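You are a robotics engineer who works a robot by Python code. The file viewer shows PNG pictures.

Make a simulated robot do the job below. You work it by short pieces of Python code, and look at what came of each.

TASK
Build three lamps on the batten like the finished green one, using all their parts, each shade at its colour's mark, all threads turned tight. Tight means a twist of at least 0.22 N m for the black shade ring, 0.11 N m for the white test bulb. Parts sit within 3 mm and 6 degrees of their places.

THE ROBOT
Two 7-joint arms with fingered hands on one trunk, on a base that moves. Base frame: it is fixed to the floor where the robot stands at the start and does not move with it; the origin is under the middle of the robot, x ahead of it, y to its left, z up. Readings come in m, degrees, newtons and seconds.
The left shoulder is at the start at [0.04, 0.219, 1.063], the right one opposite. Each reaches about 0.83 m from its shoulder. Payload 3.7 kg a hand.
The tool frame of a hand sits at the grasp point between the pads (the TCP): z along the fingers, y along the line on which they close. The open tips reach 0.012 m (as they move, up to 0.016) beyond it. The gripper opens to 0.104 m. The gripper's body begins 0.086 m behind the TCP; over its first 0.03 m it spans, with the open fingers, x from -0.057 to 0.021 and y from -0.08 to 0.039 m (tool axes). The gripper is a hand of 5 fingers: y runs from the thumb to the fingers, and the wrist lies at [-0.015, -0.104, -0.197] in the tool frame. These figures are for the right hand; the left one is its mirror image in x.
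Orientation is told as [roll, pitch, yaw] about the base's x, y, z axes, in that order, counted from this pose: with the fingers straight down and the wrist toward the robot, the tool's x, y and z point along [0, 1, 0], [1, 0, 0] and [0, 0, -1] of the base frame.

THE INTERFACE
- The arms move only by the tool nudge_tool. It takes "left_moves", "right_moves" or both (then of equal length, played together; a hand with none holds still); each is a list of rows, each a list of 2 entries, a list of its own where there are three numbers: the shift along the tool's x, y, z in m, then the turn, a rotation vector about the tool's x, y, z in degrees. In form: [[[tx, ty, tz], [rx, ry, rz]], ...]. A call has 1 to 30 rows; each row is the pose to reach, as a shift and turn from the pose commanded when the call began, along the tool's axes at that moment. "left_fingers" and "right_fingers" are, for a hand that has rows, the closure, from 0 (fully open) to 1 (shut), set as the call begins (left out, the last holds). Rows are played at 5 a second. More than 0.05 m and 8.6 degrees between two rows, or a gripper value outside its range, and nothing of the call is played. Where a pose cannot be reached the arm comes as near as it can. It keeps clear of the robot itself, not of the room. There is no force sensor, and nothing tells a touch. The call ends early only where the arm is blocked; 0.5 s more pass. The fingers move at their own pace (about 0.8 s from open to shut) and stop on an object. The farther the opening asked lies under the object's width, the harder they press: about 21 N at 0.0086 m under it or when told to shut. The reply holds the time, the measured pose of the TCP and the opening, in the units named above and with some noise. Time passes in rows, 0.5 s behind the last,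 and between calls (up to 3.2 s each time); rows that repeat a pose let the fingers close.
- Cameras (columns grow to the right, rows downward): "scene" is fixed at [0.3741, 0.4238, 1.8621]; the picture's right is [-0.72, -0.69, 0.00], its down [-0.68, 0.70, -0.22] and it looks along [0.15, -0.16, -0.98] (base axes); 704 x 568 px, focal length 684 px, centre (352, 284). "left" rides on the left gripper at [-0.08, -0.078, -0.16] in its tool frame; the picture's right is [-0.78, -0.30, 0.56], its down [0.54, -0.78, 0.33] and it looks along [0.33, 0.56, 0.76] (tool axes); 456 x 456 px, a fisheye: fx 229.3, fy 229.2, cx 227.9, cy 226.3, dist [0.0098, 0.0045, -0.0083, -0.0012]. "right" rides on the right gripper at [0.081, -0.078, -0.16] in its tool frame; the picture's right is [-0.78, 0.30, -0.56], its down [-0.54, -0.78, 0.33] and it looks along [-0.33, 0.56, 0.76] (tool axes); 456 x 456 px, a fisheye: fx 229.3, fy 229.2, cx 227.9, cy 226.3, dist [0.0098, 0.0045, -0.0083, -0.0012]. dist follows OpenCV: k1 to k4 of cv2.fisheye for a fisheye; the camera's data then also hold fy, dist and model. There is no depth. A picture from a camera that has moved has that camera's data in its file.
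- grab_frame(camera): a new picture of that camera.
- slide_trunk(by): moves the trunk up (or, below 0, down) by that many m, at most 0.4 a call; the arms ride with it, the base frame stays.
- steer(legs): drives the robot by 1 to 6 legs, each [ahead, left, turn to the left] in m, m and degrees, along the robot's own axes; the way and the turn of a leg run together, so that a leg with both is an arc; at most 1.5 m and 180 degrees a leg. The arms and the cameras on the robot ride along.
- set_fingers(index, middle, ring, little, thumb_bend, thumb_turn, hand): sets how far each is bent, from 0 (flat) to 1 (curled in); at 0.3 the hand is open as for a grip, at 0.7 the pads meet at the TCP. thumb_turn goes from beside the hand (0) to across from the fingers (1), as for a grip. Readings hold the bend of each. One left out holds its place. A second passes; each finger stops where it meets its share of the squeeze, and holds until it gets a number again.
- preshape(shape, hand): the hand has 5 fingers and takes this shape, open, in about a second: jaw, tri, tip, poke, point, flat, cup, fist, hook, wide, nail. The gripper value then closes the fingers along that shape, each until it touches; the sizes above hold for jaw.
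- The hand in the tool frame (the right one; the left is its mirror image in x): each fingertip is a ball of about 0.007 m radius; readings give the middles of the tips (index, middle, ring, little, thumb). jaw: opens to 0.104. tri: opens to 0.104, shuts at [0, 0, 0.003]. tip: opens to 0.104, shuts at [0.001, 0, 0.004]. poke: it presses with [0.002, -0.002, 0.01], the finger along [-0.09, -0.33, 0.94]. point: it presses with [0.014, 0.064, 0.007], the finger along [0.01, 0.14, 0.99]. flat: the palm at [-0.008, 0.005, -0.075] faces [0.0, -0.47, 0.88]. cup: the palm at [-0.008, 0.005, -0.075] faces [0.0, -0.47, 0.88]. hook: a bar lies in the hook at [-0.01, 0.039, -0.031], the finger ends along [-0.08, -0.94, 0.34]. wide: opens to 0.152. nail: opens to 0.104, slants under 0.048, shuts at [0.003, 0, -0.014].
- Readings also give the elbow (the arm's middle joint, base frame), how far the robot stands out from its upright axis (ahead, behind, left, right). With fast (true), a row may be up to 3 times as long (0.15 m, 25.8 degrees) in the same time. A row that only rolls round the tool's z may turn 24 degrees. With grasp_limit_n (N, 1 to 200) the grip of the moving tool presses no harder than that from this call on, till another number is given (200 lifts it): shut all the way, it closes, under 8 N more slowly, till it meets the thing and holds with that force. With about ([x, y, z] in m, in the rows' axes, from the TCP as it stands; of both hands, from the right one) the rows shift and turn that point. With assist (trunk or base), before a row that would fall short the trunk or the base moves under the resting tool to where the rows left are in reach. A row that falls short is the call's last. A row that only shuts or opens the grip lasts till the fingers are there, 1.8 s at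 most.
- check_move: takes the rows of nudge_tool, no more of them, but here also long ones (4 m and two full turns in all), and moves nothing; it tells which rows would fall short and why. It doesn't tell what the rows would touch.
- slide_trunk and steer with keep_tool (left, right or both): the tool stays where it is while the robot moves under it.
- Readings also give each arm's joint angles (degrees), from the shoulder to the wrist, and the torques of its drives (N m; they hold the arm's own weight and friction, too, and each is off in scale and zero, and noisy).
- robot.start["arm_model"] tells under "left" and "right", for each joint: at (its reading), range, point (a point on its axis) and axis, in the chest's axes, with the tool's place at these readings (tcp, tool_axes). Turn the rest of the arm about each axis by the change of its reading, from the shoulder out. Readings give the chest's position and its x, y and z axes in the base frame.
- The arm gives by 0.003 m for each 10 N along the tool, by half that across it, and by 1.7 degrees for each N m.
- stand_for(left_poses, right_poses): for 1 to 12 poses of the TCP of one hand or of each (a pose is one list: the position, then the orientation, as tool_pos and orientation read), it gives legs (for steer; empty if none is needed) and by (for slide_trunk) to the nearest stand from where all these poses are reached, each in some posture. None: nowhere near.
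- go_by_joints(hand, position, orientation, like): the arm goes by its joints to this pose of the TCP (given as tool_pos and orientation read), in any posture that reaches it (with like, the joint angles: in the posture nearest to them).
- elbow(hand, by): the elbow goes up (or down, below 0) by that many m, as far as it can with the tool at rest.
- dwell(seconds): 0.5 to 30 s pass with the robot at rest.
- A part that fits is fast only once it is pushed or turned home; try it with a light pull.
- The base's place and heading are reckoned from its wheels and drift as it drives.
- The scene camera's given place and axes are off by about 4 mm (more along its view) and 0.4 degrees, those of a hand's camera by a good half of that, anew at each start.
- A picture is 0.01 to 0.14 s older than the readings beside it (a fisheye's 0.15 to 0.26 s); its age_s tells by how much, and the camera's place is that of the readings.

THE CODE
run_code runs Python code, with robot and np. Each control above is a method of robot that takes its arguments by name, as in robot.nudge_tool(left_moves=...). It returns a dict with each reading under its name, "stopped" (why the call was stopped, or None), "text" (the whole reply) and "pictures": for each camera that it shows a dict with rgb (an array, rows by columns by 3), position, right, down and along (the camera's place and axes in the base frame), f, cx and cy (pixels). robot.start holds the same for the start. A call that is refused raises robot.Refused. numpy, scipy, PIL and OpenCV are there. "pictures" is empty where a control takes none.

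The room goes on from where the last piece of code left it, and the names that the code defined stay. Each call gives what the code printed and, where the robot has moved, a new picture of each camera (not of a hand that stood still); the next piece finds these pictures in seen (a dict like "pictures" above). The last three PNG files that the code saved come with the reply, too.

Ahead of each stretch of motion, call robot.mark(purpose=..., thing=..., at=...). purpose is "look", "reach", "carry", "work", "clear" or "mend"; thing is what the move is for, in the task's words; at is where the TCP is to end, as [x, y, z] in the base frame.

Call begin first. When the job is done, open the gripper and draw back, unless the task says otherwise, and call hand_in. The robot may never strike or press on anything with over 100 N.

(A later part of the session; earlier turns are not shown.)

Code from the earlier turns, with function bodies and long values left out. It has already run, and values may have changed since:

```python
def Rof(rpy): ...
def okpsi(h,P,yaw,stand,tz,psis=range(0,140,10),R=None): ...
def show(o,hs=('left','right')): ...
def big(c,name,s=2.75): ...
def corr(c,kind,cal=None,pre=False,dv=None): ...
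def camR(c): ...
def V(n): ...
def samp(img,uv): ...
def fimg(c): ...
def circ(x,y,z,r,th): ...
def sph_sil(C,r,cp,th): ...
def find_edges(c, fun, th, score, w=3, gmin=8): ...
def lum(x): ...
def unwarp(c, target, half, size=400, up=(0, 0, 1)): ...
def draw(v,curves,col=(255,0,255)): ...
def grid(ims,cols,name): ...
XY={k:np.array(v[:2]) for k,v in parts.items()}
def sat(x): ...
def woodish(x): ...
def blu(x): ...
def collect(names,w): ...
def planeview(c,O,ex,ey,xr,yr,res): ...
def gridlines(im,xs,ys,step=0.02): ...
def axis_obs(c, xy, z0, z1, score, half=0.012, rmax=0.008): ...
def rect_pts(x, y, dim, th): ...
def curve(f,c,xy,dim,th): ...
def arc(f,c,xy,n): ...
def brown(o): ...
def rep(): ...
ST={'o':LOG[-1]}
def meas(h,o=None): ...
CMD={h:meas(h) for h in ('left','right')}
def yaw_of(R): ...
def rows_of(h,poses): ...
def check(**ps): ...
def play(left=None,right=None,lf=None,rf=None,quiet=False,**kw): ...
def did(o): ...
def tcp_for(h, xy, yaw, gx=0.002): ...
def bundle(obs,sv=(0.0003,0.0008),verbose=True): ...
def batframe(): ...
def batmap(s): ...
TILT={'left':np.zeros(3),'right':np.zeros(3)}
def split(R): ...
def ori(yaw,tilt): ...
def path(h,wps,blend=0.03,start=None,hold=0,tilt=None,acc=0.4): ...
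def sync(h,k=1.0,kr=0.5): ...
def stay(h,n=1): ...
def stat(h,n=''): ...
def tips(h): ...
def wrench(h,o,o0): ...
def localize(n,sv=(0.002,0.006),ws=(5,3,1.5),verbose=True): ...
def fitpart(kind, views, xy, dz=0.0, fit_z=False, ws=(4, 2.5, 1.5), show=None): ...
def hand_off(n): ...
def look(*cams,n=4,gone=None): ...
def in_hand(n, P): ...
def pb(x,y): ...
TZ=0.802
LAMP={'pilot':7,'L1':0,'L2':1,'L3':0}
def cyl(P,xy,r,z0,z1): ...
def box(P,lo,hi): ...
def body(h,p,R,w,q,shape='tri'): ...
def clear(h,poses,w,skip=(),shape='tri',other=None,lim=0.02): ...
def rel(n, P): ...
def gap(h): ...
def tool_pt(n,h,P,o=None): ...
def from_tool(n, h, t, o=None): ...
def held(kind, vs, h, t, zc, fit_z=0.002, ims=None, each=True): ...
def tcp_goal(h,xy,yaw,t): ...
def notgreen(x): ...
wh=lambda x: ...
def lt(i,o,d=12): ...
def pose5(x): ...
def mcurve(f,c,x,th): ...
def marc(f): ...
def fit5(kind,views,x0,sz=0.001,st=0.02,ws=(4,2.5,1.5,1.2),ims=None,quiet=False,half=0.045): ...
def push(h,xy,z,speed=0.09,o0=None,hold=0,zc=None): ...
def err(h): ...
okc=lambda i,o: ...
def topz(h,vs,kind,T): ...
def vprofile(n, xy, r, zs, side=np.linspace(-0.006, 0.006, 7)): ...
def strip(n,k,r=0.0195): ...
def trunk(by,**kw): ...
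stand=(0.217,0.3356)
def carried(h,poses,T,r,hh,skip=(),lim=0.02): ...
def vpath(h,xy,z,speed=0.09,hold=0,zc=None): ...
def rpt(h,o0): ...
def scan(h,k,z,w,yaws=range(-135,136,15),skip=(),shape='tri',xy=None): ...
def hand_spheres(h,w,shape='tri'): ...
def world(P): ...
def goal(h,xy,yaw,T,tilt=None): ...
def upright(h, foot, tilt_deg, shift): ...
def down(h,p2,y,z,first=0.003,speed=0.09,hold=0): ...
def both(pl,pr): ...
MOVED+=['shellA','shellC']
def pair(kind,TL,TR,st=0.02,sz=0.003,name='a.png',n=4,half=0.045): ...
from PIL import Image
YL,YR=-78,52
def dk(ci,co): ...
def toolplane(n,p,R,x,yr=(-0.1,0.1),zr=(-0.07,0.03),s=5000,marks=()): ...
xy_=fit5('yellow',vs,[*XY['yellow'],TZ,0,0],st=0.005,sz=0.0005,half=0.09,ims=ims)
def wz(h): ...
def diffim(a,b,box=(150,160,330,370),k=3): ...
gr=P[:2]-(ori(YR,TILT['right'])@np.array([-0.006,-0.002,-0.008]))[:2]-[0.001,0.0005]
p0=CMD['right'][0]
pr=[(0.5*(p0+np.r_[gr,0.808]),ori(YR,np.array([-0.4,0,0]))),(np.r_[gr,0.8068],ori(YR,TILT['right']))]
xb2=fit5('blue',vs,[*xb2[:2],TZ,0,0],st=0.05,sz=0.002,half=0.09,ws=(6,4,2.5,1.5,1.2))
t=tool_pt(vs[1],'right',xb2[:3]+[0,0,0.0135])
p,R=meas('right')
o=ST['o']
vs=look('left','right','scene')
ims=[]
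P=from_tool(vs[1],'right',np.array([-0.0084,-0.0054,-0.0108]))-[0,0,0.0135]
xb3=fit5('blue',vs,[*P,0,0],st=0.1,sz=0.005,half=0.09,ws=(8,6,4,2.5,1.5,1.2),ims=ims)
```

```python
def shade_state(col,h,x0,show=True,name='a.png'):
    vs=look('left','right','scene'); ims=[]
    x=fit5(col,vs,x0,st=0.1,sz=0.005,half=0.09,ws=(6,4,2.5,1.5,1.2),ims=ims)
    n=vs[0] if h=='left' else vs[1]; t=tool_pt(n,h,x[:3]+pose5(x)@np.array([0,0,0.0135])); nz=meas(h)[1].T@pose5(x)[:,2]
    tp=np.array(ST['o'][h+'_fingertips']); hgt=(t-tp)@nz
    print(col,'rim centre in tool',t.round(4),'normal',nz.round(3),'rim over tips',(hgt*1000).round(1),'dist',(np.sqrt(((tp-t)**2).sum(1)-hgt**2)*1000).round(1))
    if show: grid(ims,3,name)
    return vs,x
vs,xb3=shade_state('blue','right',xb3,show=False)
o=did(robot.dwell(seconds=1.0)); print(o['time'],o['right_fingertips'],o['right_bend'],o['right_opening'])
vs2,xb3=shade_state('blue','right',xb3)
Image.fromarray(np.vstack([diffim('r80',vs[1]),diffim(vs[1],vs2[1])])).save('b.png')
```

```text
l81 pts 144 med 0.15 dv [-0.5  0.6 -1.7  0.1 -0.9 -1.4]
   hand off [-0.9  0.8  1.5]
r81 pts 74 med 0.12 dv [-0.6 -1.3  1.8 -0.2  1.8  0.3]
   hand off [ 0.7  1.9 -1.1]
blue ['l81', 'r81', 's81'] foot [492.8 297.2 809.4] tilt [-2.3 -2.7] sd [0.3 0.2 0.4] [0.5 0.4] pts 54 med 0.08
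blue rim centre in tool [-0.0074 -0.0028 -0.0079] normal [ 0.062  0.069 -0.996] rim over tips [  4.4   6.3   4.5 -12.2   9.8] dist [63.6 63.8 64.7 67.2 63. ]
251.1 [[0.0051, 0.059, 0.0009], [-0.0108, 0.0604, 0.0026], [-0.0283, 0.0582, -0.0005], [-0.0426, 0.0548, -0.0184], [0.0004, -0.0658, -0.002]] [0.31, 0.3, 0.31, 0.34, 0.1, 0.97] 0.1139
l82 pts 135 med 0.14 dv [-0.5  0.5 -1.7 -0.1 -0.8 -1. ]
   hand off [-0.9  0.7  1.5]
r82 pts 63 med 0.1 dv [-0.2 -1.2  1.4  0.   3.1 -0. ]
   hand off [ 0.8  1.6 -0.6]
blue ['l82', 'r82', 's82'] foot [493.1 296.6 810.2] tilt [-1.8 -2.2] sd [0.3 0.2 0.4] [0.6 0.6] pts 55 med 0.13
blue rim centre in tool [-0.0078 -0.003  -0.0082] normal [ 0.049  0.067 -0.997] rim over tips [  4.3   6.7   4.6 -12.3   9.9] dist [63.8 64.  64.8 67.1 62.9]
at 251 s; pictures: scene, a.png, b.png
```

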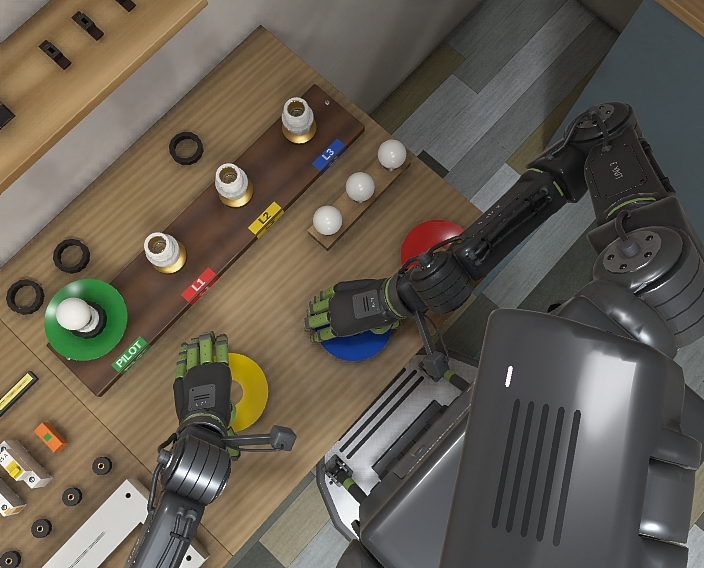

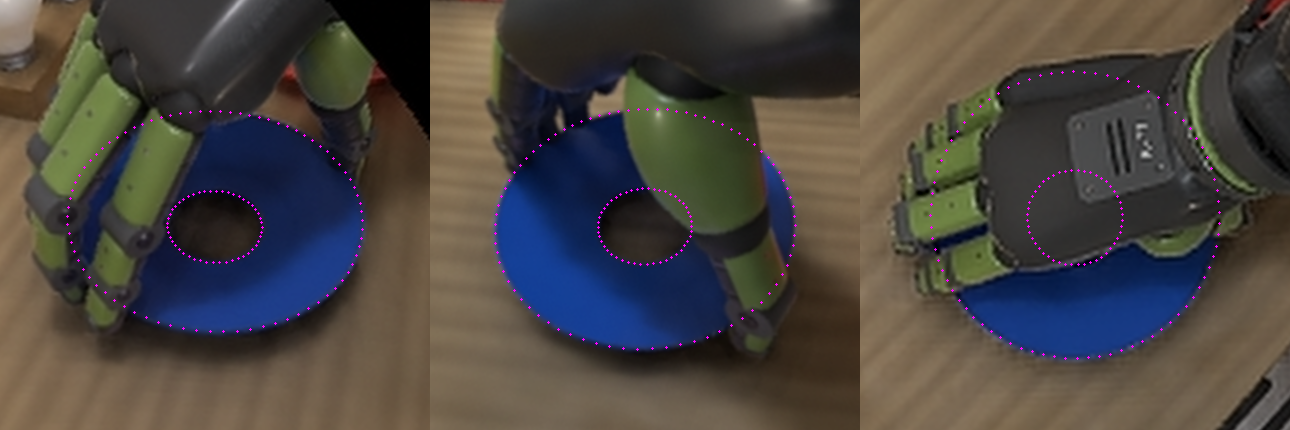

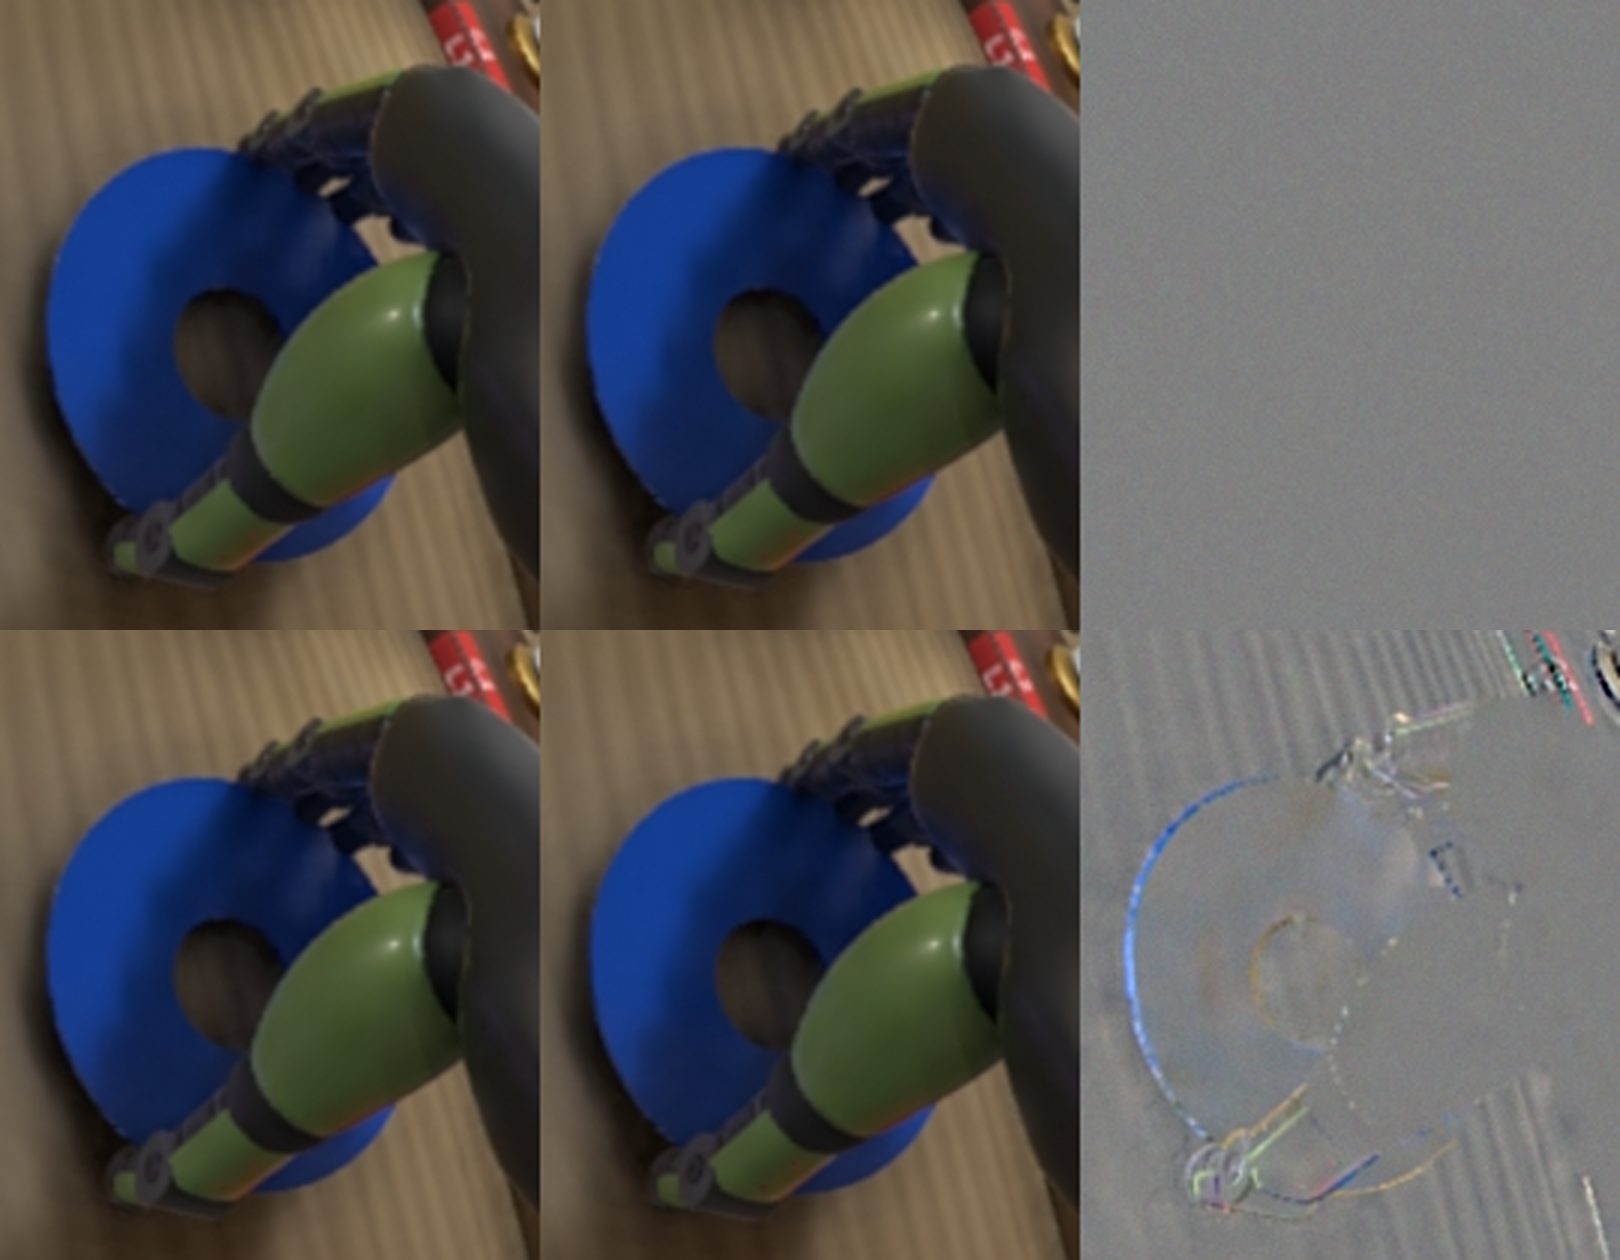

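```python
MOVED.append('blue')
def held(h,n,x):
    # foot and axis of a held part in the tool frame
    return tool_pt(n,h,x[:3]), meas(h)[1].T@pose5(x)[:,2]
def level_tilt(yaw,nz):
    # lean of the hand that stands the held axis upright
    from scipy.optimize import least_squares
    r=least_squares(lambda t:(ori(yaw,np.r_[t,0])@nz)[:2],[0,0]); return np.r_[r.x,0]
TR,NR=held('right',vs2[1],xb3); print(TR.round(4),NR.round(3))
YR=45; TILT['right']=level_tilt(YR,NR); print(TILT['right'])
gr=goal('right',XY['L3'],YR,TR); cr=CMD['right'][0]; zh=0.902-(ori(YR,TILT['right'])@TR)[2]
pr=path('right',[(cr[0]+0.01,cr[1]-0.008,0.915,51,0.45,0.05),(gr[0]-0.03,gr[1]+0.015,0.925,YR+1,0.7,0.03),(*gr,zh,YR,0.3)],acc=0.2)
clear('right',pr,0.104,lim=0.04,shape='jaw'); carried('right',pr,TR,0.06,0.0135,lim=0.04); carried('right',pr,TR,0.025,0.003,lim=0.04)
print(check(right=pr)[:200])
```

```text
[-0.0085 -0.0039  0.0053] [ 0.049  0.067 -0.997]
[-3.8324  2.8176  0.    ]
right 19 rows; near: {'bulbB': (27, 11, 25), 'L3': (31, 18, 25), 'self': (19, 0, 21)} ik 6.8 q [83, 51, -100, 87, 99, -34, -15]
  load near: {'bulbA': (31, 7), 'bulbB': (33, 10), 'L3': (7, 18)}
  load near: {'bulbA': (32, 9), 'L3': (7, 18)}
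every row is in reach
right fingertips at the last pose, as now bent (base frame): [[0.811, 0.181, 0.91], [0.824, 0.17, 0.909], [0.834, 0.156, 0.911], [0.843, 0.142, 0.928], [0.727, 0.089, 0.906]]
at 251 s; pictures: scene
```

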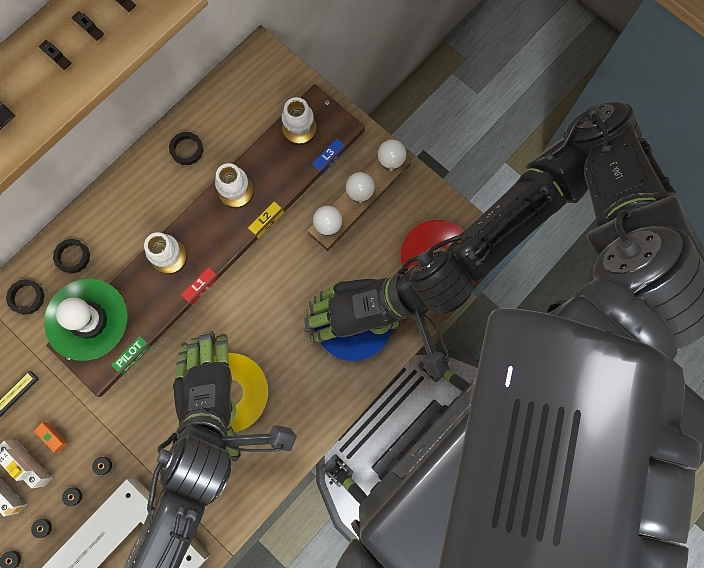

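```python
pr=path('right',[(cr[0]+0.035,cr[1]-0.022,0.912,51,0.45,0.05),(gr[0]-0.03,gr[1]+0.015,0.922,YR+1,0.7,0.03),(*gr,zh,YR,0.3)],acc=0.2)
clear('right',pr,0.104,lim=0.04,shape='jaw'); carried('right',pr,TR,0.06,0.0135,lim=0.04)
robot.mark(purpose='carry',thing='blue shade',at=[*gr,zh])
play(right=pr); o=did(robot.dwell(seconds=0.5)); print(o['right_fingertips'])
vs=look('left','right','scene'); ims=[]
P=from_tool(vs[1],'right',TR); print(P)
x=fit5('blue',vs,[*P,0,0],st=0.05,sz=0.003,half=0.09,ws=(6,4,2.5,1.5,1.2),ims=ims)
print(held('right',vs[1],x))
s=fit5('shell',vs[1:2],[*XY['L3'],0.861,0,0],st=0.005,sz=0.0005,ims=ims,ws=(2.5,1.5,1.2))
grid(ims,2,'a.png')
```

```text
right 18 rows; near: {'bulbB': (24, 11, 25), 'L3': (29, 13, 9), 'self': (20, 0, 21)} ik 0.0 q [63, 50, -70, 87, 85, -48, -14]
  load near: {'bulbA': (27, 7), 'bulbB': (29, 9), 'L3': (7, 17)}
t 255.5 rows 18 right [0.7733, 0.1359, 0.9078] yaw 44.8 lean [-4.1  2.6] err [-0.3  0.8 -0.1] open 0.1143 q [62, 50, -70, 88, 84, -48, -14] tq [14.57, 2.82, 6.75, 1.64, 0.22, 0.92, 0.02] chest z 1.211
[[0.0051, 0.059, 0.0009], [-0.0117, 0.0585, 0.002], [-0.0283, 0.0582, -0.0005], [-0.0426, 0.0548, -0.0184], [0.0005, -0.0659, -0.0031]]
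l83 pts 164 med 0.13 dv [ 0.4 -1.  -0.3  0.5 -1.6  0.2]
   hand off [-0.2 -1.1  0.3]
r83 pts 219 med 0.13 dv [ 0.2 -2.5  2.   0.9 -0.3  1.4]
   hand off [ 1.9  2.6 -0.3]
[0.7784 0.1304 0.9015]
blue ['l83', 'r83', 's83'] foot [778.  127.6 900. ] tilt [ 0.8 -0.1] sd [0.5 0.3 1. ] [0.9 0.6] pts 50 med 0.09
(array([-0.0103, -0.0062,  0.0065]), array([ 0.0368,  0.061 , -0.9975]))
shell ['r83'] foot [778.6 128.7 860.8] tilt [-0.   0.1] sd [0.4 0.3 0.5] [0.3 0.3] pts 41 med 0.26
at 256 s; pictures: scene, right, a.png
```

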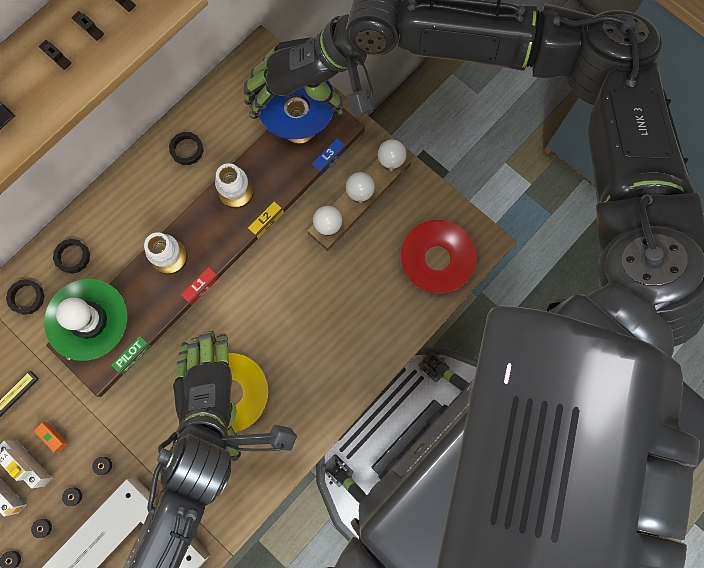

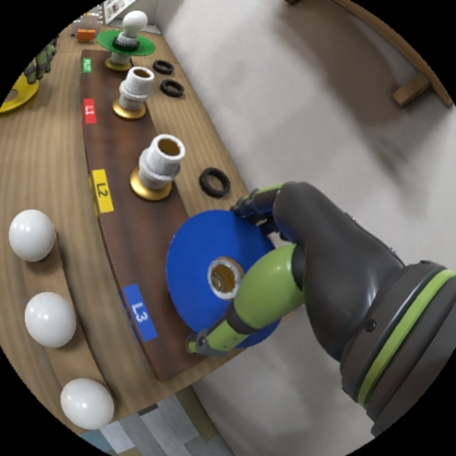

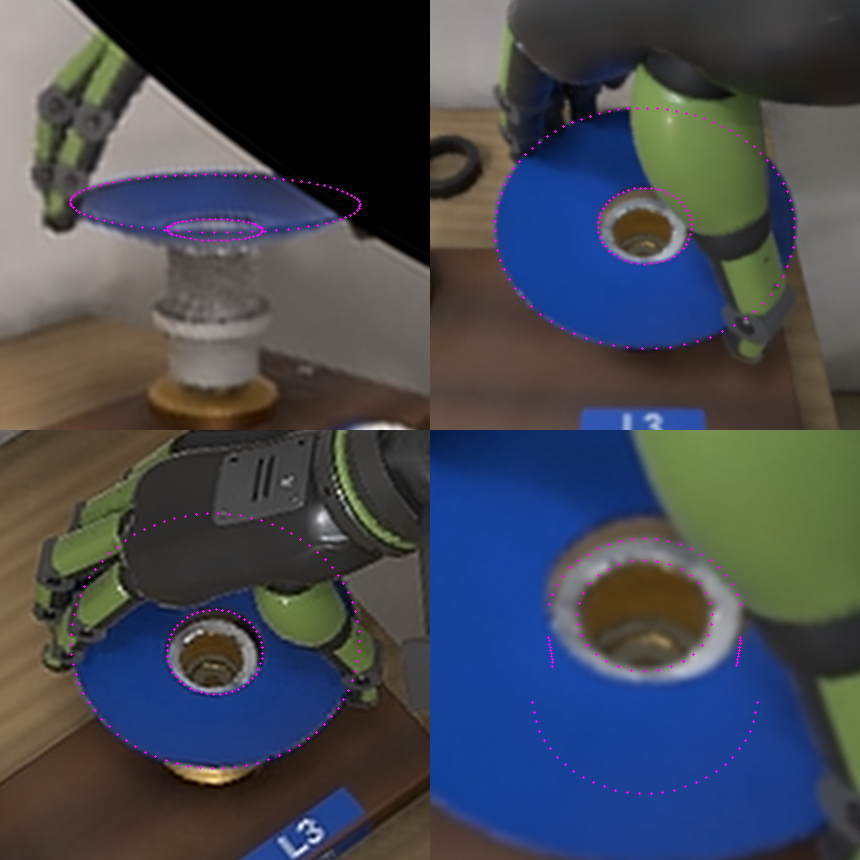

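```python
TR,NR=held('right',vs[1],x)
gr=CMD['right'][0][:2]+[0.0006,0.0006]; oR=ST['o']
play(right=vpath('right',gr,0.8955,0.06),quiet=True); rpt('right',oR); print(ST['o']['right_fingertips'])
vs=look('left','right','scene'); ims=[]
P=from_tool(vs[1],'right',TR); print(P)
x=fit5('blue',vs,[*P,0,0],st=0.05,sz=0.003,half=0.09,ws=(6,4,2.5,1.5,1.2),ims=ims)
print(held('right',vs[1],x))
ims.append(draw(unwarp(V(vs[1]),np.r_[XY['L3'],0.89],0.04,430),[]))
grid(ims,2,'a.png')
```

```text
right t 257.5 at [0.7738, 0.1369, 0.8946] err [-0.4  1.2 -0.9] lean [-4.   2.7] F [-3.1  0.9  1.1] gap [ 0.1246 -0.0036]
[[0.0051, 0.059, 0.0009], [-0.0117, 0.0585, 0.002], [-0.0283, 0.0582, -0.0005], [-0.0426, 0.0548, -0.0184], [0.0005, -0.0659, -0.0031]]
l84 pts 126 med 0.13 dv [ 0.4 -0.6 -0.3  1.1 -1.2  0.1]
   hand off [-0.2 -0.7  0.2]
r84 pts 212 med 0.13 dv [ 0.  -1.7  1.3  0.9 -0.7  1. ]
   hand off [ 1.1  1.8 -0.2]
[0.7778 0.1279 0.8869]
blue ['l84', 'r84', 's84'] foot [778.8 129.7 887.4] tilt [ 0.7 -0.8] sd [0.6 0.5 1.7] [1.7 1.2] pts 33 med 0.07
(array([-0.0096, -0.0042,  0.0062]), array([ 0.0491,  0.0513, -0.9975]))
at 257 s; pictures: scene, right, a.png
```

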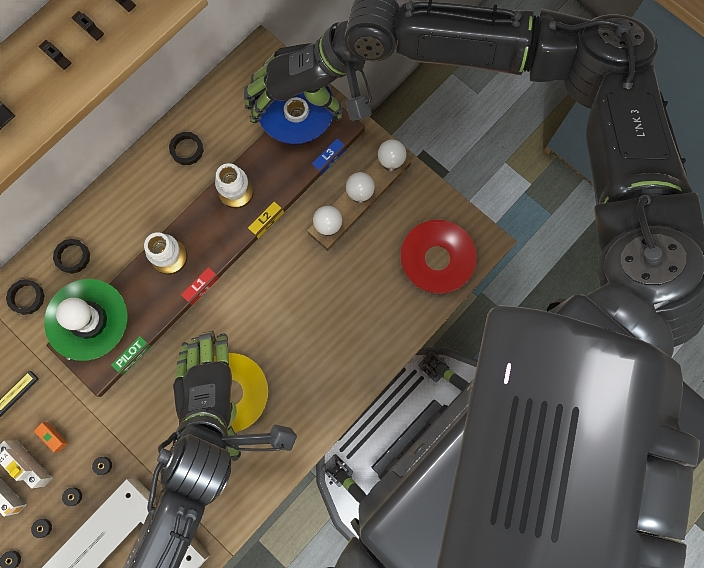

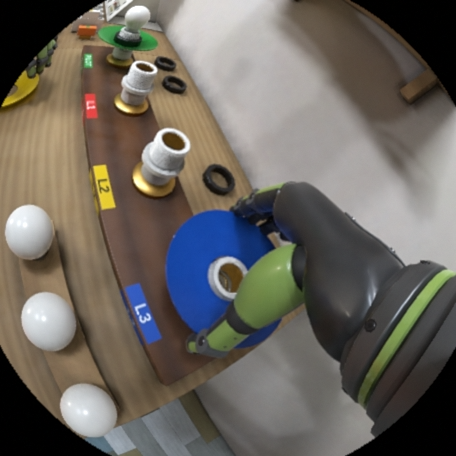

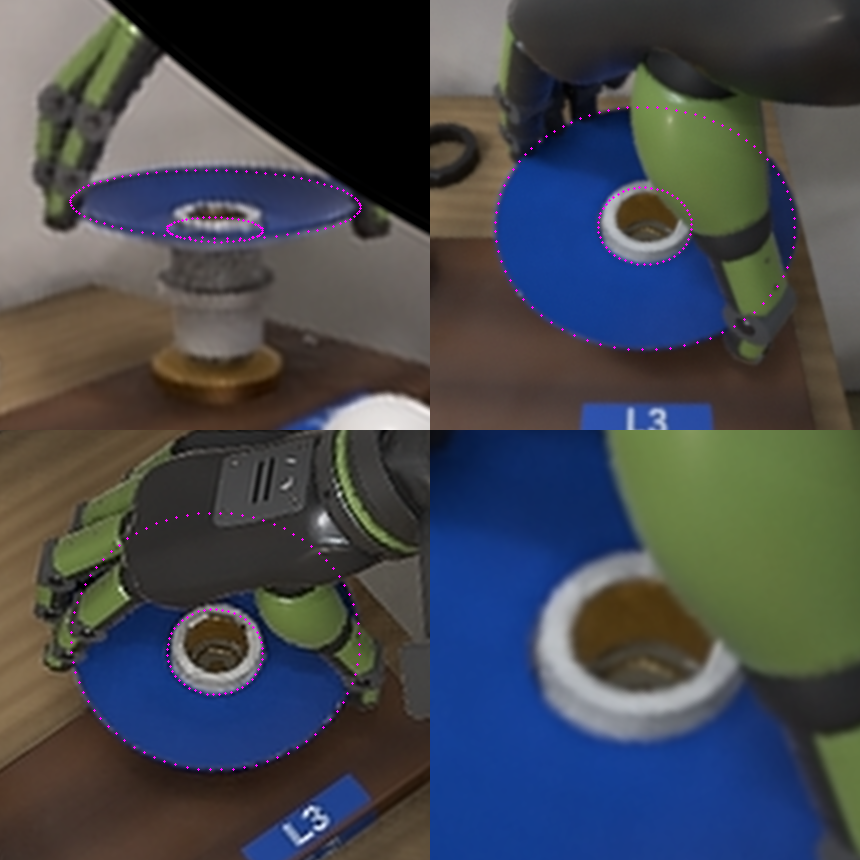

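```python
play(right=vpath('right',gr+[0,-0.0004],0.8735,0.12),quiet=True); rpt('right',oR); print(ST['o']['right_fingertips'])
vs=look('left','right','scene'); ims=[]
P=from_tool(vs[1],'right',TR); print(P)
x=fit5('blue',vs,[*XY['L3'],0.867,0,0],st=0.05,sz=0.003,half=0.09,ws=(4,2.5,1.5,1.2),ims=ims)
print(held('right',vs[1],x))
ims.append(draw(unwarp(V(vs[0]),np.r_[XY['L3'],0.87],0.05,430),[]))
grid(ims,2,'a.png')
```

```text
right t 258.8 at [0.7737, 0.1349, 0.8736] err [-0.5 -0.4  0.1] lean [-4.   2.7] F [ 2.3  0.1 -0.3] gap [ 0.1246 -0.0036]
[[0.0051, 0.059, 0.0009], [-0.0117, 0.0585, 0.002], [-0.0283, 0.0582, -0.0005], [-0.0426, 0.0548, -0.0184], [0.0005, -0.0659, -0.0031]]
l85 pts 150 med 0.14 dv [ 0.5 -1.1 -0.3 -0.  -1.5  0.2]
   hand off [-0.2 -1.2  0.3]
r85 pts 205 med 0.14 dv [ 0.8 -2.3 -0.2 -1.  -1.1  0.2]
   hand off [0.8 1.7 1.5]
[0.7773 0.1254 0.8675]
blue ['l85', 'r85', 's85'] foot [779.2 128.6 867.7] tilt [ 1.2 -0.4] sd [0.8 0.5 1.7] [1.7 1.4] pts 32 med 0.09
(array([-0.0094, -0.0026,  0.0066]), array([ 0.0379,  0.0497, -0.998 ]))
at 259 s; pictures: scene, right, a.png
```

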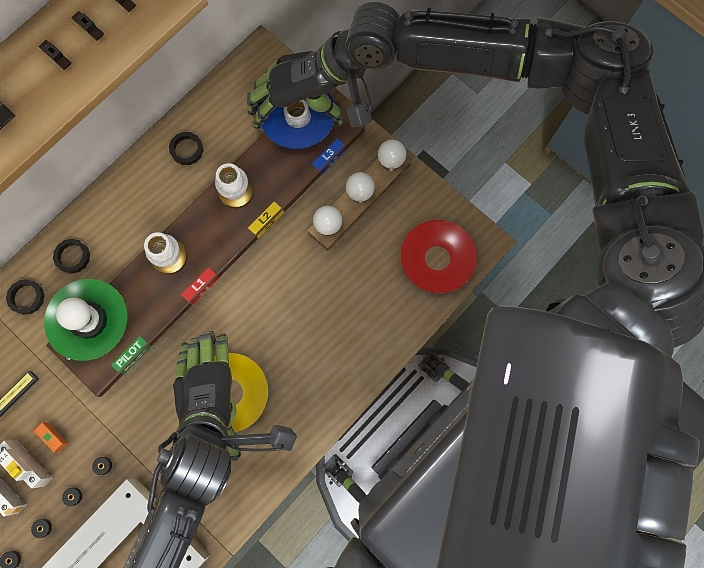

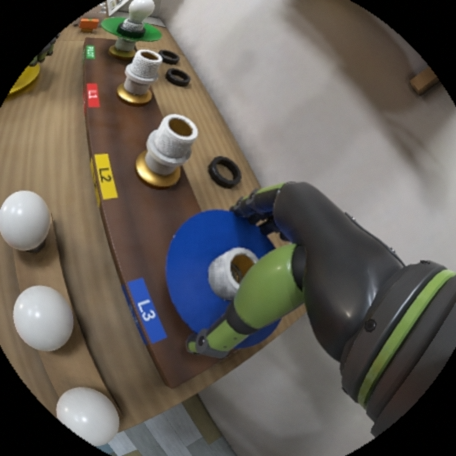

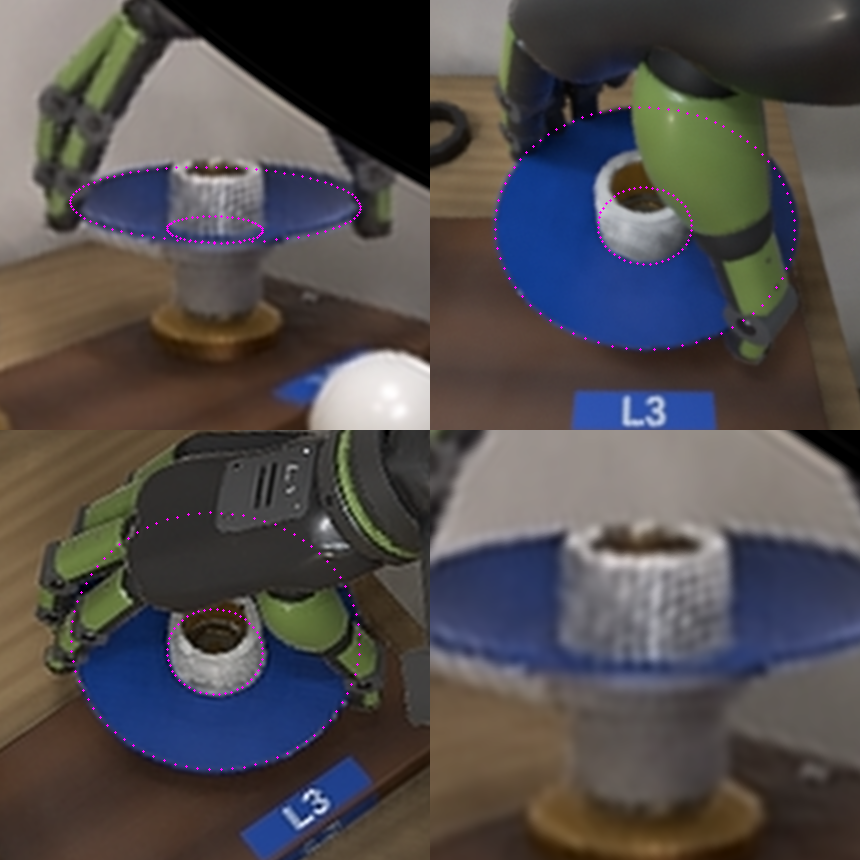

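```python
LAMP['L3']=5
scan('right','ringA',0.81,0.068)
scan('right','ringA',0.85,0.068)
print(held('left',vs[0],xy_), xy_)
```

```text
right ringA -15:13(wall,14) 0:7(wall,14) 15:6(wall,14) 30:9(wall,14)
right ringA -30:19(wall,14) -15:13(wall,14) 0:7(wall,14) 15:6(wall,14) 30:9(wall,14) 45:6(wall,14)
(array([0.008 , 0.0083, 0.0493]), array([-0.0022, -0.0524, -0.9986])) [ 0.5549  0.506   0.8018 -0.001   0.0007]
at 259 s; pictures: none, as the robot has not moved
```

```python
def scan2(h,xy,z,w,tz,yaws=range(-135,136,15),skip=(),shape='tri',name=''):
    out=[]
    for y in yaws:
        n=len(okpsi(h,np.r_[xy,z],y,stand,tz))
        if n<3: continue
        sp=hand_spheres(h,w,shape); P=np.r_[xy,z]+sp[:,:3]@Rof([0,0,y]).T; d={a:(b-sp[:,3]).min() for a,b in world(P).items() if a not in skip}
        a=min(d,key=d.get); out.append('%d:%d(%s,%d)'%(y,d[a]*1000,a[:5],n))
    print(h,name,'tz',tz,' '.join(out))
for tz in (0.0,0.05,0.1,0.15):
    scan2('right',XY['ringA'],0.812,0.062,tz,skip=('ringA',),name='ringA')
    scan2('left',XY['ringB'],0.812,0.062,tz,skip=('ringB',),name='ringB')
    scan2('left',XY['ringC'],0.812,0.062,tz,skip=('ringC',),name='ringC')
    scan2('right',XY['L3'],0.88,0.062,tz,skip=('L3','batten'),name='L3')
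    scan2('left',XY['L2'],0.88,0.062,tz,skip=('L2','batten'),name='L2')
    scan2('left',XY['L1'],0.88,0.062,tz,skip=('L1','batten'),name='L1')
    scan2('right',XY['red'],0.81,0.1,tz,skip=('red',),name='red')
    print()
```

```text
right ringA tz 0.0 -45:27(wall,13) -30:21(wall,14) -15:14(wall,12) 0:9(wall,11) 15:7(wall,11) 30:10(wall,13) 45:6(wall,14) 60:5(wall,14)
left ringB tz 0.0 -60:3(pilot,13) -45:4(wall,14) -30:8(wall,11) -15:5(wall,10) 0:4(pilot,10) 15:10(pilot,10) 30:19(wall,10) 45:21(pilot,11) 60:11(wall,14) 75:-17(wall,14)
left ringC tz 0.0 -45:0(wall,13) -30:3(pilot,14) -15:2(wall,11) 0:2(wall,10) 15:7(wall,10) 30:6(pilot,10) 45:8(pilot,11) 60:8(wall,14) 75:-21(wall,14)
right L3 tz 0.0 -90:23(shelf,3) -75:43(shelf,4) -60:65(shelf,5) -45:80(shelf,7) -30:84(bulbB,9) -15:80(bulbB,9) 0:79(bulbB,9) 15:83(bulbB,9) 30:88(bulbC,8) 45:83(L2,8) 60:76(L2,10) 75:72(L2,10) 90:65(L2,10) 105:62(L2,9) 120:66(L2,7)
left L2 tz 0.0 -105:16(shelf,13) -90:29(shelf,13) -75:33(L3,14) -60:36(L3,11) -45:43(L3,10) -30:53(L3,10) -15:65(L3,10) 0:74(ringA,10) 15:73(ringA,11) 30:63(L3,8) 45:52(L3,6) 60:43(L3,4)
left L1 tz 0.0 -135:-9(shelf,6) -120:9(shelf,9) -105:16(shelf,10) -90:29(shelf,11) -75:35(pilot,11) -60:41(pilot,10) -45:50(pilot,9) -30:60(pilot,9) -15:61(pilot,9) 0:55(pilot,9) 15:52(pilot,9) 30:52(pilot,7) 45:43(pilot,6) 60:35(pilot,5) 75:31(pilot,4) 90:32(pilot,3)
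right red tz 0.0 -135:75(bulbB,4) -120:77(bulbB,4) -105:82(bulbA,4) 90:81(bulbB,4) 105:86(bulbB,4) 120:85(bulbB,5) 135:79(bulbC,5)

right ringA tz 0.05 -45:27(wall,13) -30:21(wall,14) -15:14(wall,14) 0:9(wall,14) 15:7(wall,14) 30:10(wall,14) 45:6(wall,14) 60:5(wall,13)
left ringB tz 0.05 -60:3(pilot,13) -45:4(wall,14) -30:8(wall,14) -15:5(wall,14) 0:4(pilot,12) 15:10(pilot,13) 30:19(wall,14) 45:21(pilot,14) 60:11(wall,14)
left ringC tz 0.05 -45:0(wall,13) -30:3(pilot,14) -15:2(wall,14) 0:2(wall,14) 15:7(wall,14) 30:6(pilot,14) 45:8(pilot,14) 60:8(wall,14) 75:-21(wall,14)
right L3 tz 0.05 -105:17(shelf,3) -90:23(shelf,4) -75:43(shelf,5) -60:65(shelf,6) -45:80(shelf,8) -30:84(bulbB,10) -15:80(bulbB,10) 0:79(bulbB,10) 15:83(bulbB,10) 30:88(bulbC,10) 45:83(L2,11) 60:76(L2,12) 75:72(L2,12) 90:65(L2,11) 105:62(L2,10) 120:66(L2,8) 135:56(wall,5)
left L2 tz 0.05 -105:16(shelf,13) -90:29(shelf,13) -75:33(L3,14) -60:36(L3,14) -45:43(L3,12) -30:53(L3,12) -15:65(L3,11) 0:74(ringA,12) 15:73(ringA,12) 30:63(L3,12) 45:52(L3,8) 60:43(L3,6)
left L1 tz 0.05 -135:-9(shelf,9) -120:9(shelf,10) -105:16(shelf,11) -90:29(shelf,12) -75:35(pilot,14) -60:41(pilot,11) -45:50(pilot,10) -30:60(pilot,10) -15:61(pilot,10) 0:55(pilot,10) 15:52(pilot,10) 30:52(pilot,9) 45:43(pilot,7) 60:35(pilot,5) 75:31(pilot,4) 90:32(pilot,4) 105:33(pilot,3)
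right red tz 0.05 -135:75(bulbB,5) -120:77(bulbB,4) -105:82(bulbA,4) -90:88(bulbA,4) 75:74(bulbB,4) 90:81(bulbB,5) 105:86(bulbB,6) 120:85(bulbB,6) 135:79(bulbC,7)

right ringA tz 0.1 -30:21(wall,14) -15:14(wall,14) 0:9(wall,14) 15:7(wall,14) 30:10(wall,14) 45:6(wall,14)
left ringB tz 0.1 -45:4(wall,14) -30:8(wall,14) -15:5(wall,14) 0:4(pilot,14) 15:10(pilot,14) 30:19(wall,14) 45:21(pilot,14) 60:11(wall,14)
left ringC tz 0.1 -30:3(pilot,14) -15:2(wall,14) 0:2(wall,14) 15:7(wall,14) 30:6(pilot,14) 45:8(pilot,14) 60:8(wall,14)
right L3 tz 0.1 -135:10(shelf,3) -120:17(shelf,4) -105:17(shelf,4) -90:23(shelf,5) -75:43(shelf,6) -60:65(shelf,9) -45:80(shelf,12) -30:84(bulbB,11) -15:80(bulbB,11) 0:79(bulbB,11) 15:83(bulbB,11) 30:88(bulbC,12) 45:83(L2,14) 60:76(L2,14) 75:72(L2,13) 90:65(L2,12) 105:62(L2,11) 120:66(L2,11)
left L2 tz 0.1 -105:16(shelf,13) -90:29(shelf,13) -75:33(L3,14) -60:36(L3,14) -45:43(L3,14) -30:53(L3,14) -15:65(L3,14) 0:74(ringA,13) 15:73(ringA,13) 30:63(L3,12) 45:52(L3,11) 60:43(L3,5)
left L1 tz 0.1 -135:-9(shelf,14) -120:9(shelf,11) -105:16(shelf,13) -90:29(shelf,13) -75:35(pilot,14) -60:41(pilot,14) -45:50(pilot,14) -30:60(pilot,12) -15:61(pilot,11) 0:55(pilot,11) 15:52(pilot,12) 30:52(pilot,13) 45:43(pilot,11) 60:35(pilot,7) 75:31(pilot,5) 90:32(pilot,4) 105:33(pilot,4) 120:19(shelf,3)
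right red tz 0.1 -135:75(bulbB,5) -120:77(bulbB,5) -105:82(bulbA,4) -90:88(bulbA,4) -75:103(bulbA,3) 60:72(bulbB,7) 75:74(bulbB,7) 90:81(bulbB,7) 105:86(bulbB,7) 120:85(bulbB,8) 135:79(bulbC,8)

right ringA tz 0.15 -15:14(wall,14) 0:9(wall,14) 15:7(wall,14) 30:10(wall,14)
left ringB tz 0.15 -45:4(wall,13) -30:8(wall,14) -15:5(wall,14) 0:4(pilot,14) 15:10(pilot,14) 30:19(wall,14) 45:21(pilot,14)
left ringC tz 0.15 -30:3(pilot,14) -15:2(wall,14) 0:2(wall,14) 15:7(wall,14) 30:6(pilot,14) 45:8(pilot,14) 60:8(wall,14)
right L3 tz 0.15 -135:10(shelf,5) -120:17(shelf,5) -105:17(shelf,5) -90:23(shelf,6) -75:43(shelf,9) -60:65(shelf,14) -45:80(shelf,14) -30:84(bulbB,14) -15:80(bulbB,14) 0:79(bulbB,14) 15:83(bulbB,14) 30:88(bulbC,14) 45:83(L2,14) 60:76(L2,14) 75:72(L2,13) 90:65(L2,13) 105:62(L2,13) 120:66(L2,14)
left L2 tz 0.15 -105:16(shelf,13) -90:29(shelf,13) -75:33(L3,14) -60:36(L3,14) -45:43(L3,14) -30:53(L3,14) -15:65(L3,14) 0:74(ringA,14) 15:73(ringA,13) 30:63(L3,12) 45:52(L3,11)
left L1 tz 0.15 -120:9(shelf,13) -105:16(shelf,13) -90:29(shelf,13) -75:35(pilot,14) -60:41(pilot,14) -45:50(pilot,14) -30:60(pilot,14) -15:61(pilot,14) 0:55(pilot,14) 15:52(pilot,14) 30:52(pilot,14) 45:43(pilot,14) 60:35(pilot,11) 75:31(pilot,8) 90:32(pilot,6) 105:33(pilot,6)
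right red tz 0.15 -135:75(bulbB,6) -120:77(bulbB,5) -105:82(bulbA,4) -90:88(bulbA,4) 30:68(bulbB,11) 45:76(bulbB,11) 60:72(bulbB,10) 75:74(bulbB,10) 90:81(bulbB,10) 105:86(bulbB,10) 120:85(bulbB,9) 135:79(bulbC,8)
at 259 s; pictures: none, as the robot has not moved
```

```python
robot.mark(purpose='clear',thing='blue shade',at=[0.80,0.20,0.93])
play(right=stay('right'),rf=0.08,quiet=True); print(ST['o']['right_fingertips'])
TILT['left']=np.array([-4.3,0,0]); YL=-35
P=rel(vs[0],np.r_[xy_[:2],0.8155]); gl=P[:2]-(ori(YL,TILT['left'])@np.array([0.007,-0.004,-0.0108]))[:2]-[-0.0005,0.0]
print('P',P,'gl',gl,CMD['left'][0],err('left'))
zl=P[2]-0.0108+0.0008; print(zl)
pl=path('left',[(*gl,0.83,YL,0.3,0.01),(*gl,zl,YL,0.15)])
TILT['right']=np.array([-1.3,0,0]); cr=CMD['right'][0]
pr=path('right',[(cr[0],cr[1],0.925,YR,0.5,0.02),(0.80,0.22,0.93,10,0.9)])
clear('right',pr,0.104,shape='jaw',lim=0.05,other=pl)
robot.mark(purpose='reach',thing='yellow shade and black shade ring',at=[*gl,zl])
play(left=pl,right=pr); print(wz('left'))
o=did(robot.preshape(shape='tri',hand='right'))
vs=look('left','right','scene'); ims=[]
x=fit5('blue',vs,[*XY['L3'],0.867,0,0],st=0.05,sz=0.003,half=0.09,ws=(4,2.5,1.5,1.2),ims=ims)
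xy_=fit5('yellow',vs,xy_,st=0.005,sz=0.0005,half=0.09)
print('yellow in tool',tool_pt(vs[0],'left',xy_[:3]+[0,0,0.0135]).round(4))
xa=fitpart('ringA',vs[1:],XY['ringA'],show=ims)
grid(ims,3,'a.png')
```

```text
[[0.0058, 0.0755, -0.0084], [-0.0114, 0.077, -0.0082], [-0.027, 0.077, -0.0117], [-0.0437, 0.0723, -0.0317], [0.0001, -0.0782, -0.0106]]
P [0.5548 0.507  0.815 ] gl [0.5552 0.4985] [0.5455 0.504  0.85  ] [-0.0003 -0.      0.0011]
0.805035314564732
right 10 rows; near: {'batten': (46, 0, 25), 'L3': (-9, 0, 25)} ik 0.0 q [68, 33, -74, 93, 43, -68, 51]
t 262.6 rows 10 left [0.5548, 0.4994, 0.8059] yaw -35.0 lean [-4.3 -0.2] err [-0.4  0.9  0.9] open 0.1516 q [27, 64, -71, 129, 16, -43, 46] tq [5.95, 10.51, 3.78, 3.9, -0.41, 0.57, -0.01] chest z 1.2099
t 262.6 rows 10 right [0.7999, 0.2202, 0.9308] yaw 10.0 lean [-1.5  0. ] err [-0.1  0.2  0.8] open 0.1409 q [67, 34, -73, 94, 42, -68, 51] tq [15.63, -0.24, 5.52, 1.71, -0.65, 0.5, 0.07] chest z 1.2099
[826.3 826.7 829.  847.6 814. ]
l86 pts 115 med 0.17 dv [-0.4 -0.6 -0.4  0.7 -1.1 -1.5]
   hand off [ 0.2 -0.3  0.8]
r86 pts 122 med 0.18 dv [ 1.  -2.2  1.  -1.1 -2.3 -0.9]
   hand off [2.5 0.5 0.6]
blue ['l86', 'r86', 's86'] foot [777.4 128.5 867.4] tilt [-1.  -0.8] sd [0.8 0.8 0.6] [0.5 0.8] pts 39 med 0.08
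yellow ['l86', 'r86', 's86'] foot [554.8 505.9 801.7] tilt [-0.1  0. ] sd [0.3 0.1 0.4] [0.3 0.3] pts 83 med 0.14
yellow in tool [ 0.0053 -0.0035 -0.0088]
ringA ['r86', 's86'] [894.2 279.3   0. ] pts 84 med 0.15
at 263 s; pictures: scene, right, left, a.png
```

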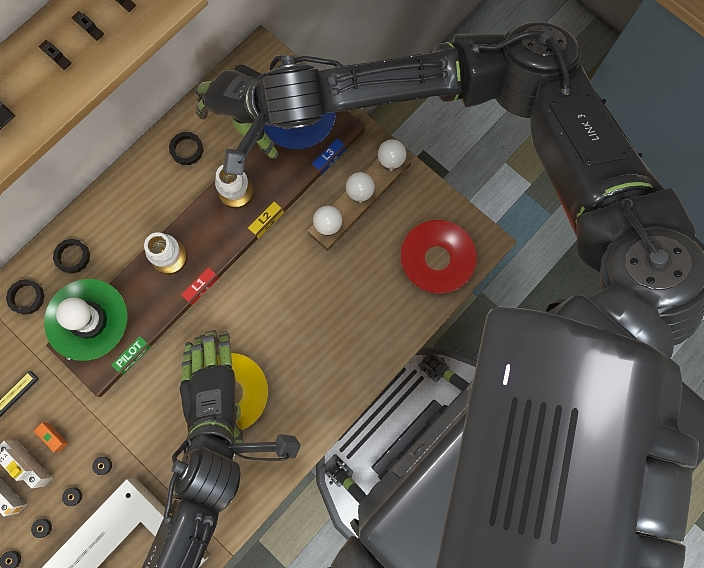

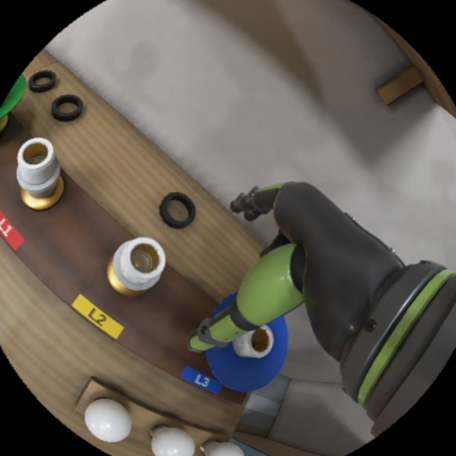

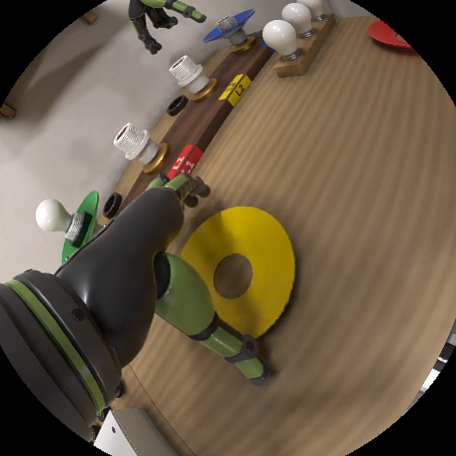

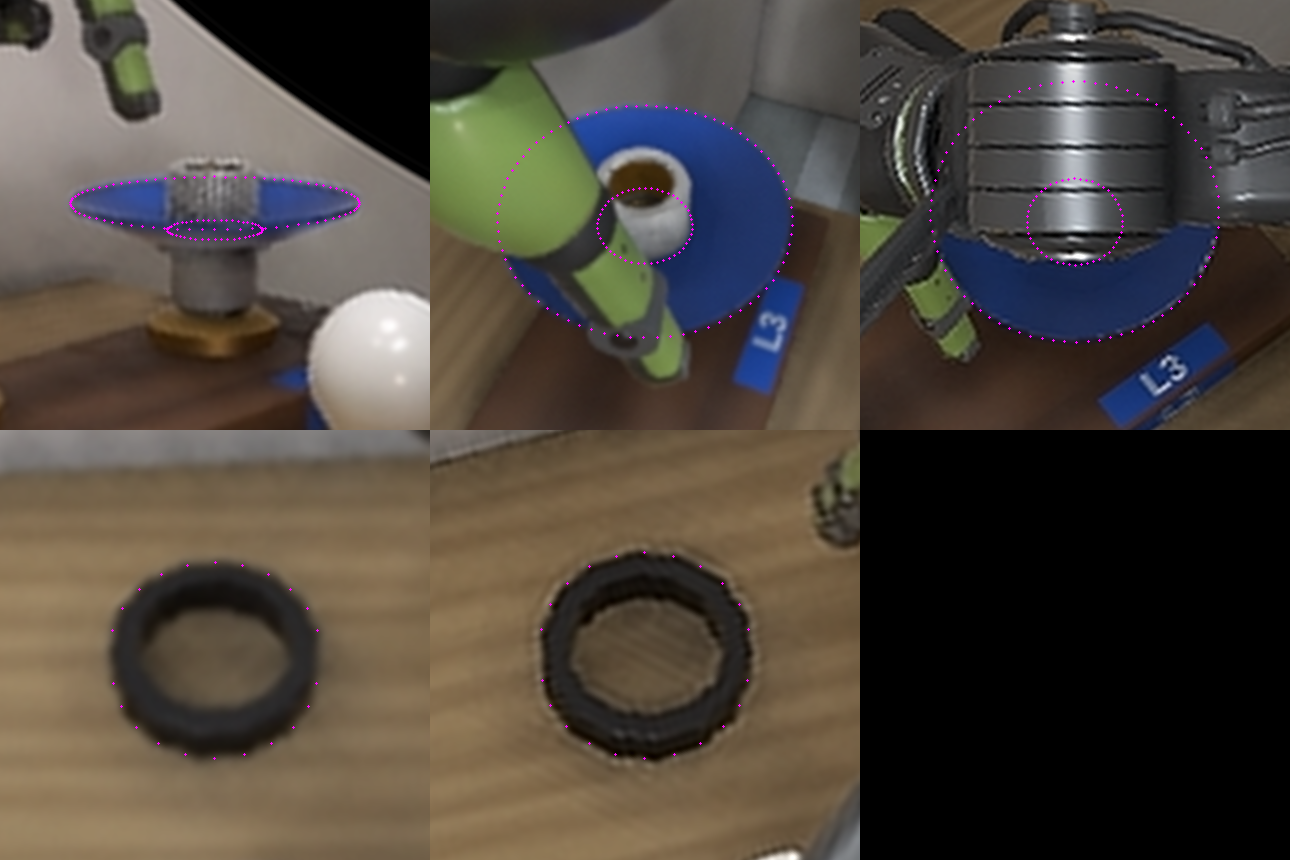

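```python
YR=-15; TILT['right']=np.array([-1.3,0,0]); XY['ringA']=xa[:2]
gr=goal('right',XY['ringA'],YR,np.array([0.0,-0.001,0.008]))
pr=path('right',[(gr[0]-0.03,gr[1]-0.012,0.895,-8,0.7,0.03),(*gr,0.845,YR,0.4,0.012),(*gr,0.8115,YR,0.2)])
pl=[(CMD['left'][0]+[0.0004,0.0008,-0.002],CMD['left'][1])]
clear('right',pr,0.066,lim=0.04,other=pl)
print(check(right=pr)[:100])
```

```text
right 12 rows; near: {'wall': (15, 9, 5), 'batten': (25, 11, 18), 'ringA': (7, 10, 0), 'L2': (10, 2, 19)} ik 0.0 q [64, 0, -76, 38, 28, -58, 66]
every row is in reach
right fingertips at the last pose, as now bent (base frame): [[0.953, 0.271, 0
at 263 s; pictures: scene
```

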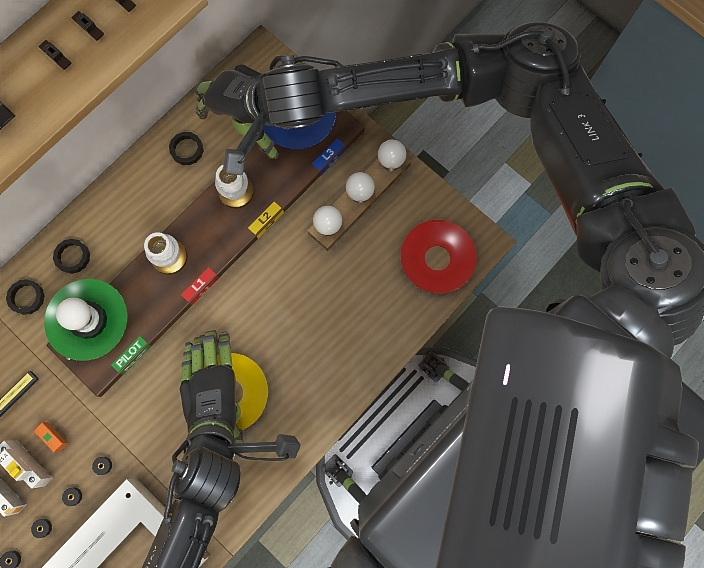

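```python
pr=path('right',[(gr[0]-0.018,gr[1]-0.012,0.905,-8,0.7,0.03),(*gr,0.845,YR,0.4,0.012),(*gr,0.8115,YR,0.2)])
clear('right',pr,0.066,lim=0.04,other=pl); clear('right',pr[:4],0.09,lim=0.04,other=pl)
robot.mark(purpose='reach',thing='black shade ring',at=[*gr,0.8115])
play(left=pl,right=pr,rf=0.365); print(wz('left'),wz('right'),ST['o']['right_fingertips'])
vs=look('left','right'); ims=[]
print('yellow in tool',tool_pt(vs[0],'left',xy_[:3]+[0,0,0.0135]).round(4))
xa=fitpart('ringA',vs[1:],XY['ringA'],show=ims); print('ring in tool',tool_pt(vs[1],'right',np.r_[xa[:2],TZ]).round(4))
grid(ims,1,'a.png')
```

```text
right 12 rows; near: {'wall': (15, 9, 5), 'batten': (25, 11, 18), 'ringA': (7, 10, 0), 'L2': (17, 2, 19)} ik 0.0 q [64, 0, -76, 38, 28, -58, 67]
right 4 rows; near: {'wall': (34, 3, 5), 'L2': (12, 2, 19)} ik 0.0 q [69, 16, -74, 68, 35, -70, 61]
t 266.2 rows 12 left [0.556, 0.4997, 0.8032] yaw -35.0 lean [-4.3 -0.2] err [0.4 0.4 0.2] open 0.1516 q [27, 64, -71, 129, 16, -43, 46] tq [5.81, 10.16, 3.84, 3.91, -0.39, 0.57, -0.01] chest z 1.2099
t 266.2 rows 12 right [0.8932, 0.2777, 0.8122] yaw -14.7 lean [-1.3 -0.2] err [0.2 0.1 0.7] open 0.066 q [64, 1, -75, 39, 27, -58, 66] tq [16.94, -2.03, 2.78, 1.74, -0.44, 0.41, 0.07] chest z 1.2099
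[823.6 824.  826.3 844.9 811.3] [809.3 809.4 867.1 874.3 807.5] [[0.0087, 0.0401, 0.0038], [-0.0089, 0.04, 0.0037], [-0.0245, -0.0066, -0.055], [-0.0361, -0.0076, -0.0622], [-0.0002, -0.0412, 0.0038]]
l87 pts 93 med 0.13 dv [-0.2 -0.1 -0.9  2.9 -2.  -0.6]
   hand off [-0.4  0.1  0.8]
r87 pts 28 med 0.14 dv [ 1.   0.5 -1.1  0.2  1.   0.6]
   hand off [-0.8 -0.5  1.2]
yellow in tool [ 0.0046 -0.0039 -0.0113]
ringA ['r87'] [893.8 279.1   0. ] pts 18 med 0.27
ring in tool [0.0023 0.0006 0.0115]
at 266 s; pictures: scene, right, a.png
```

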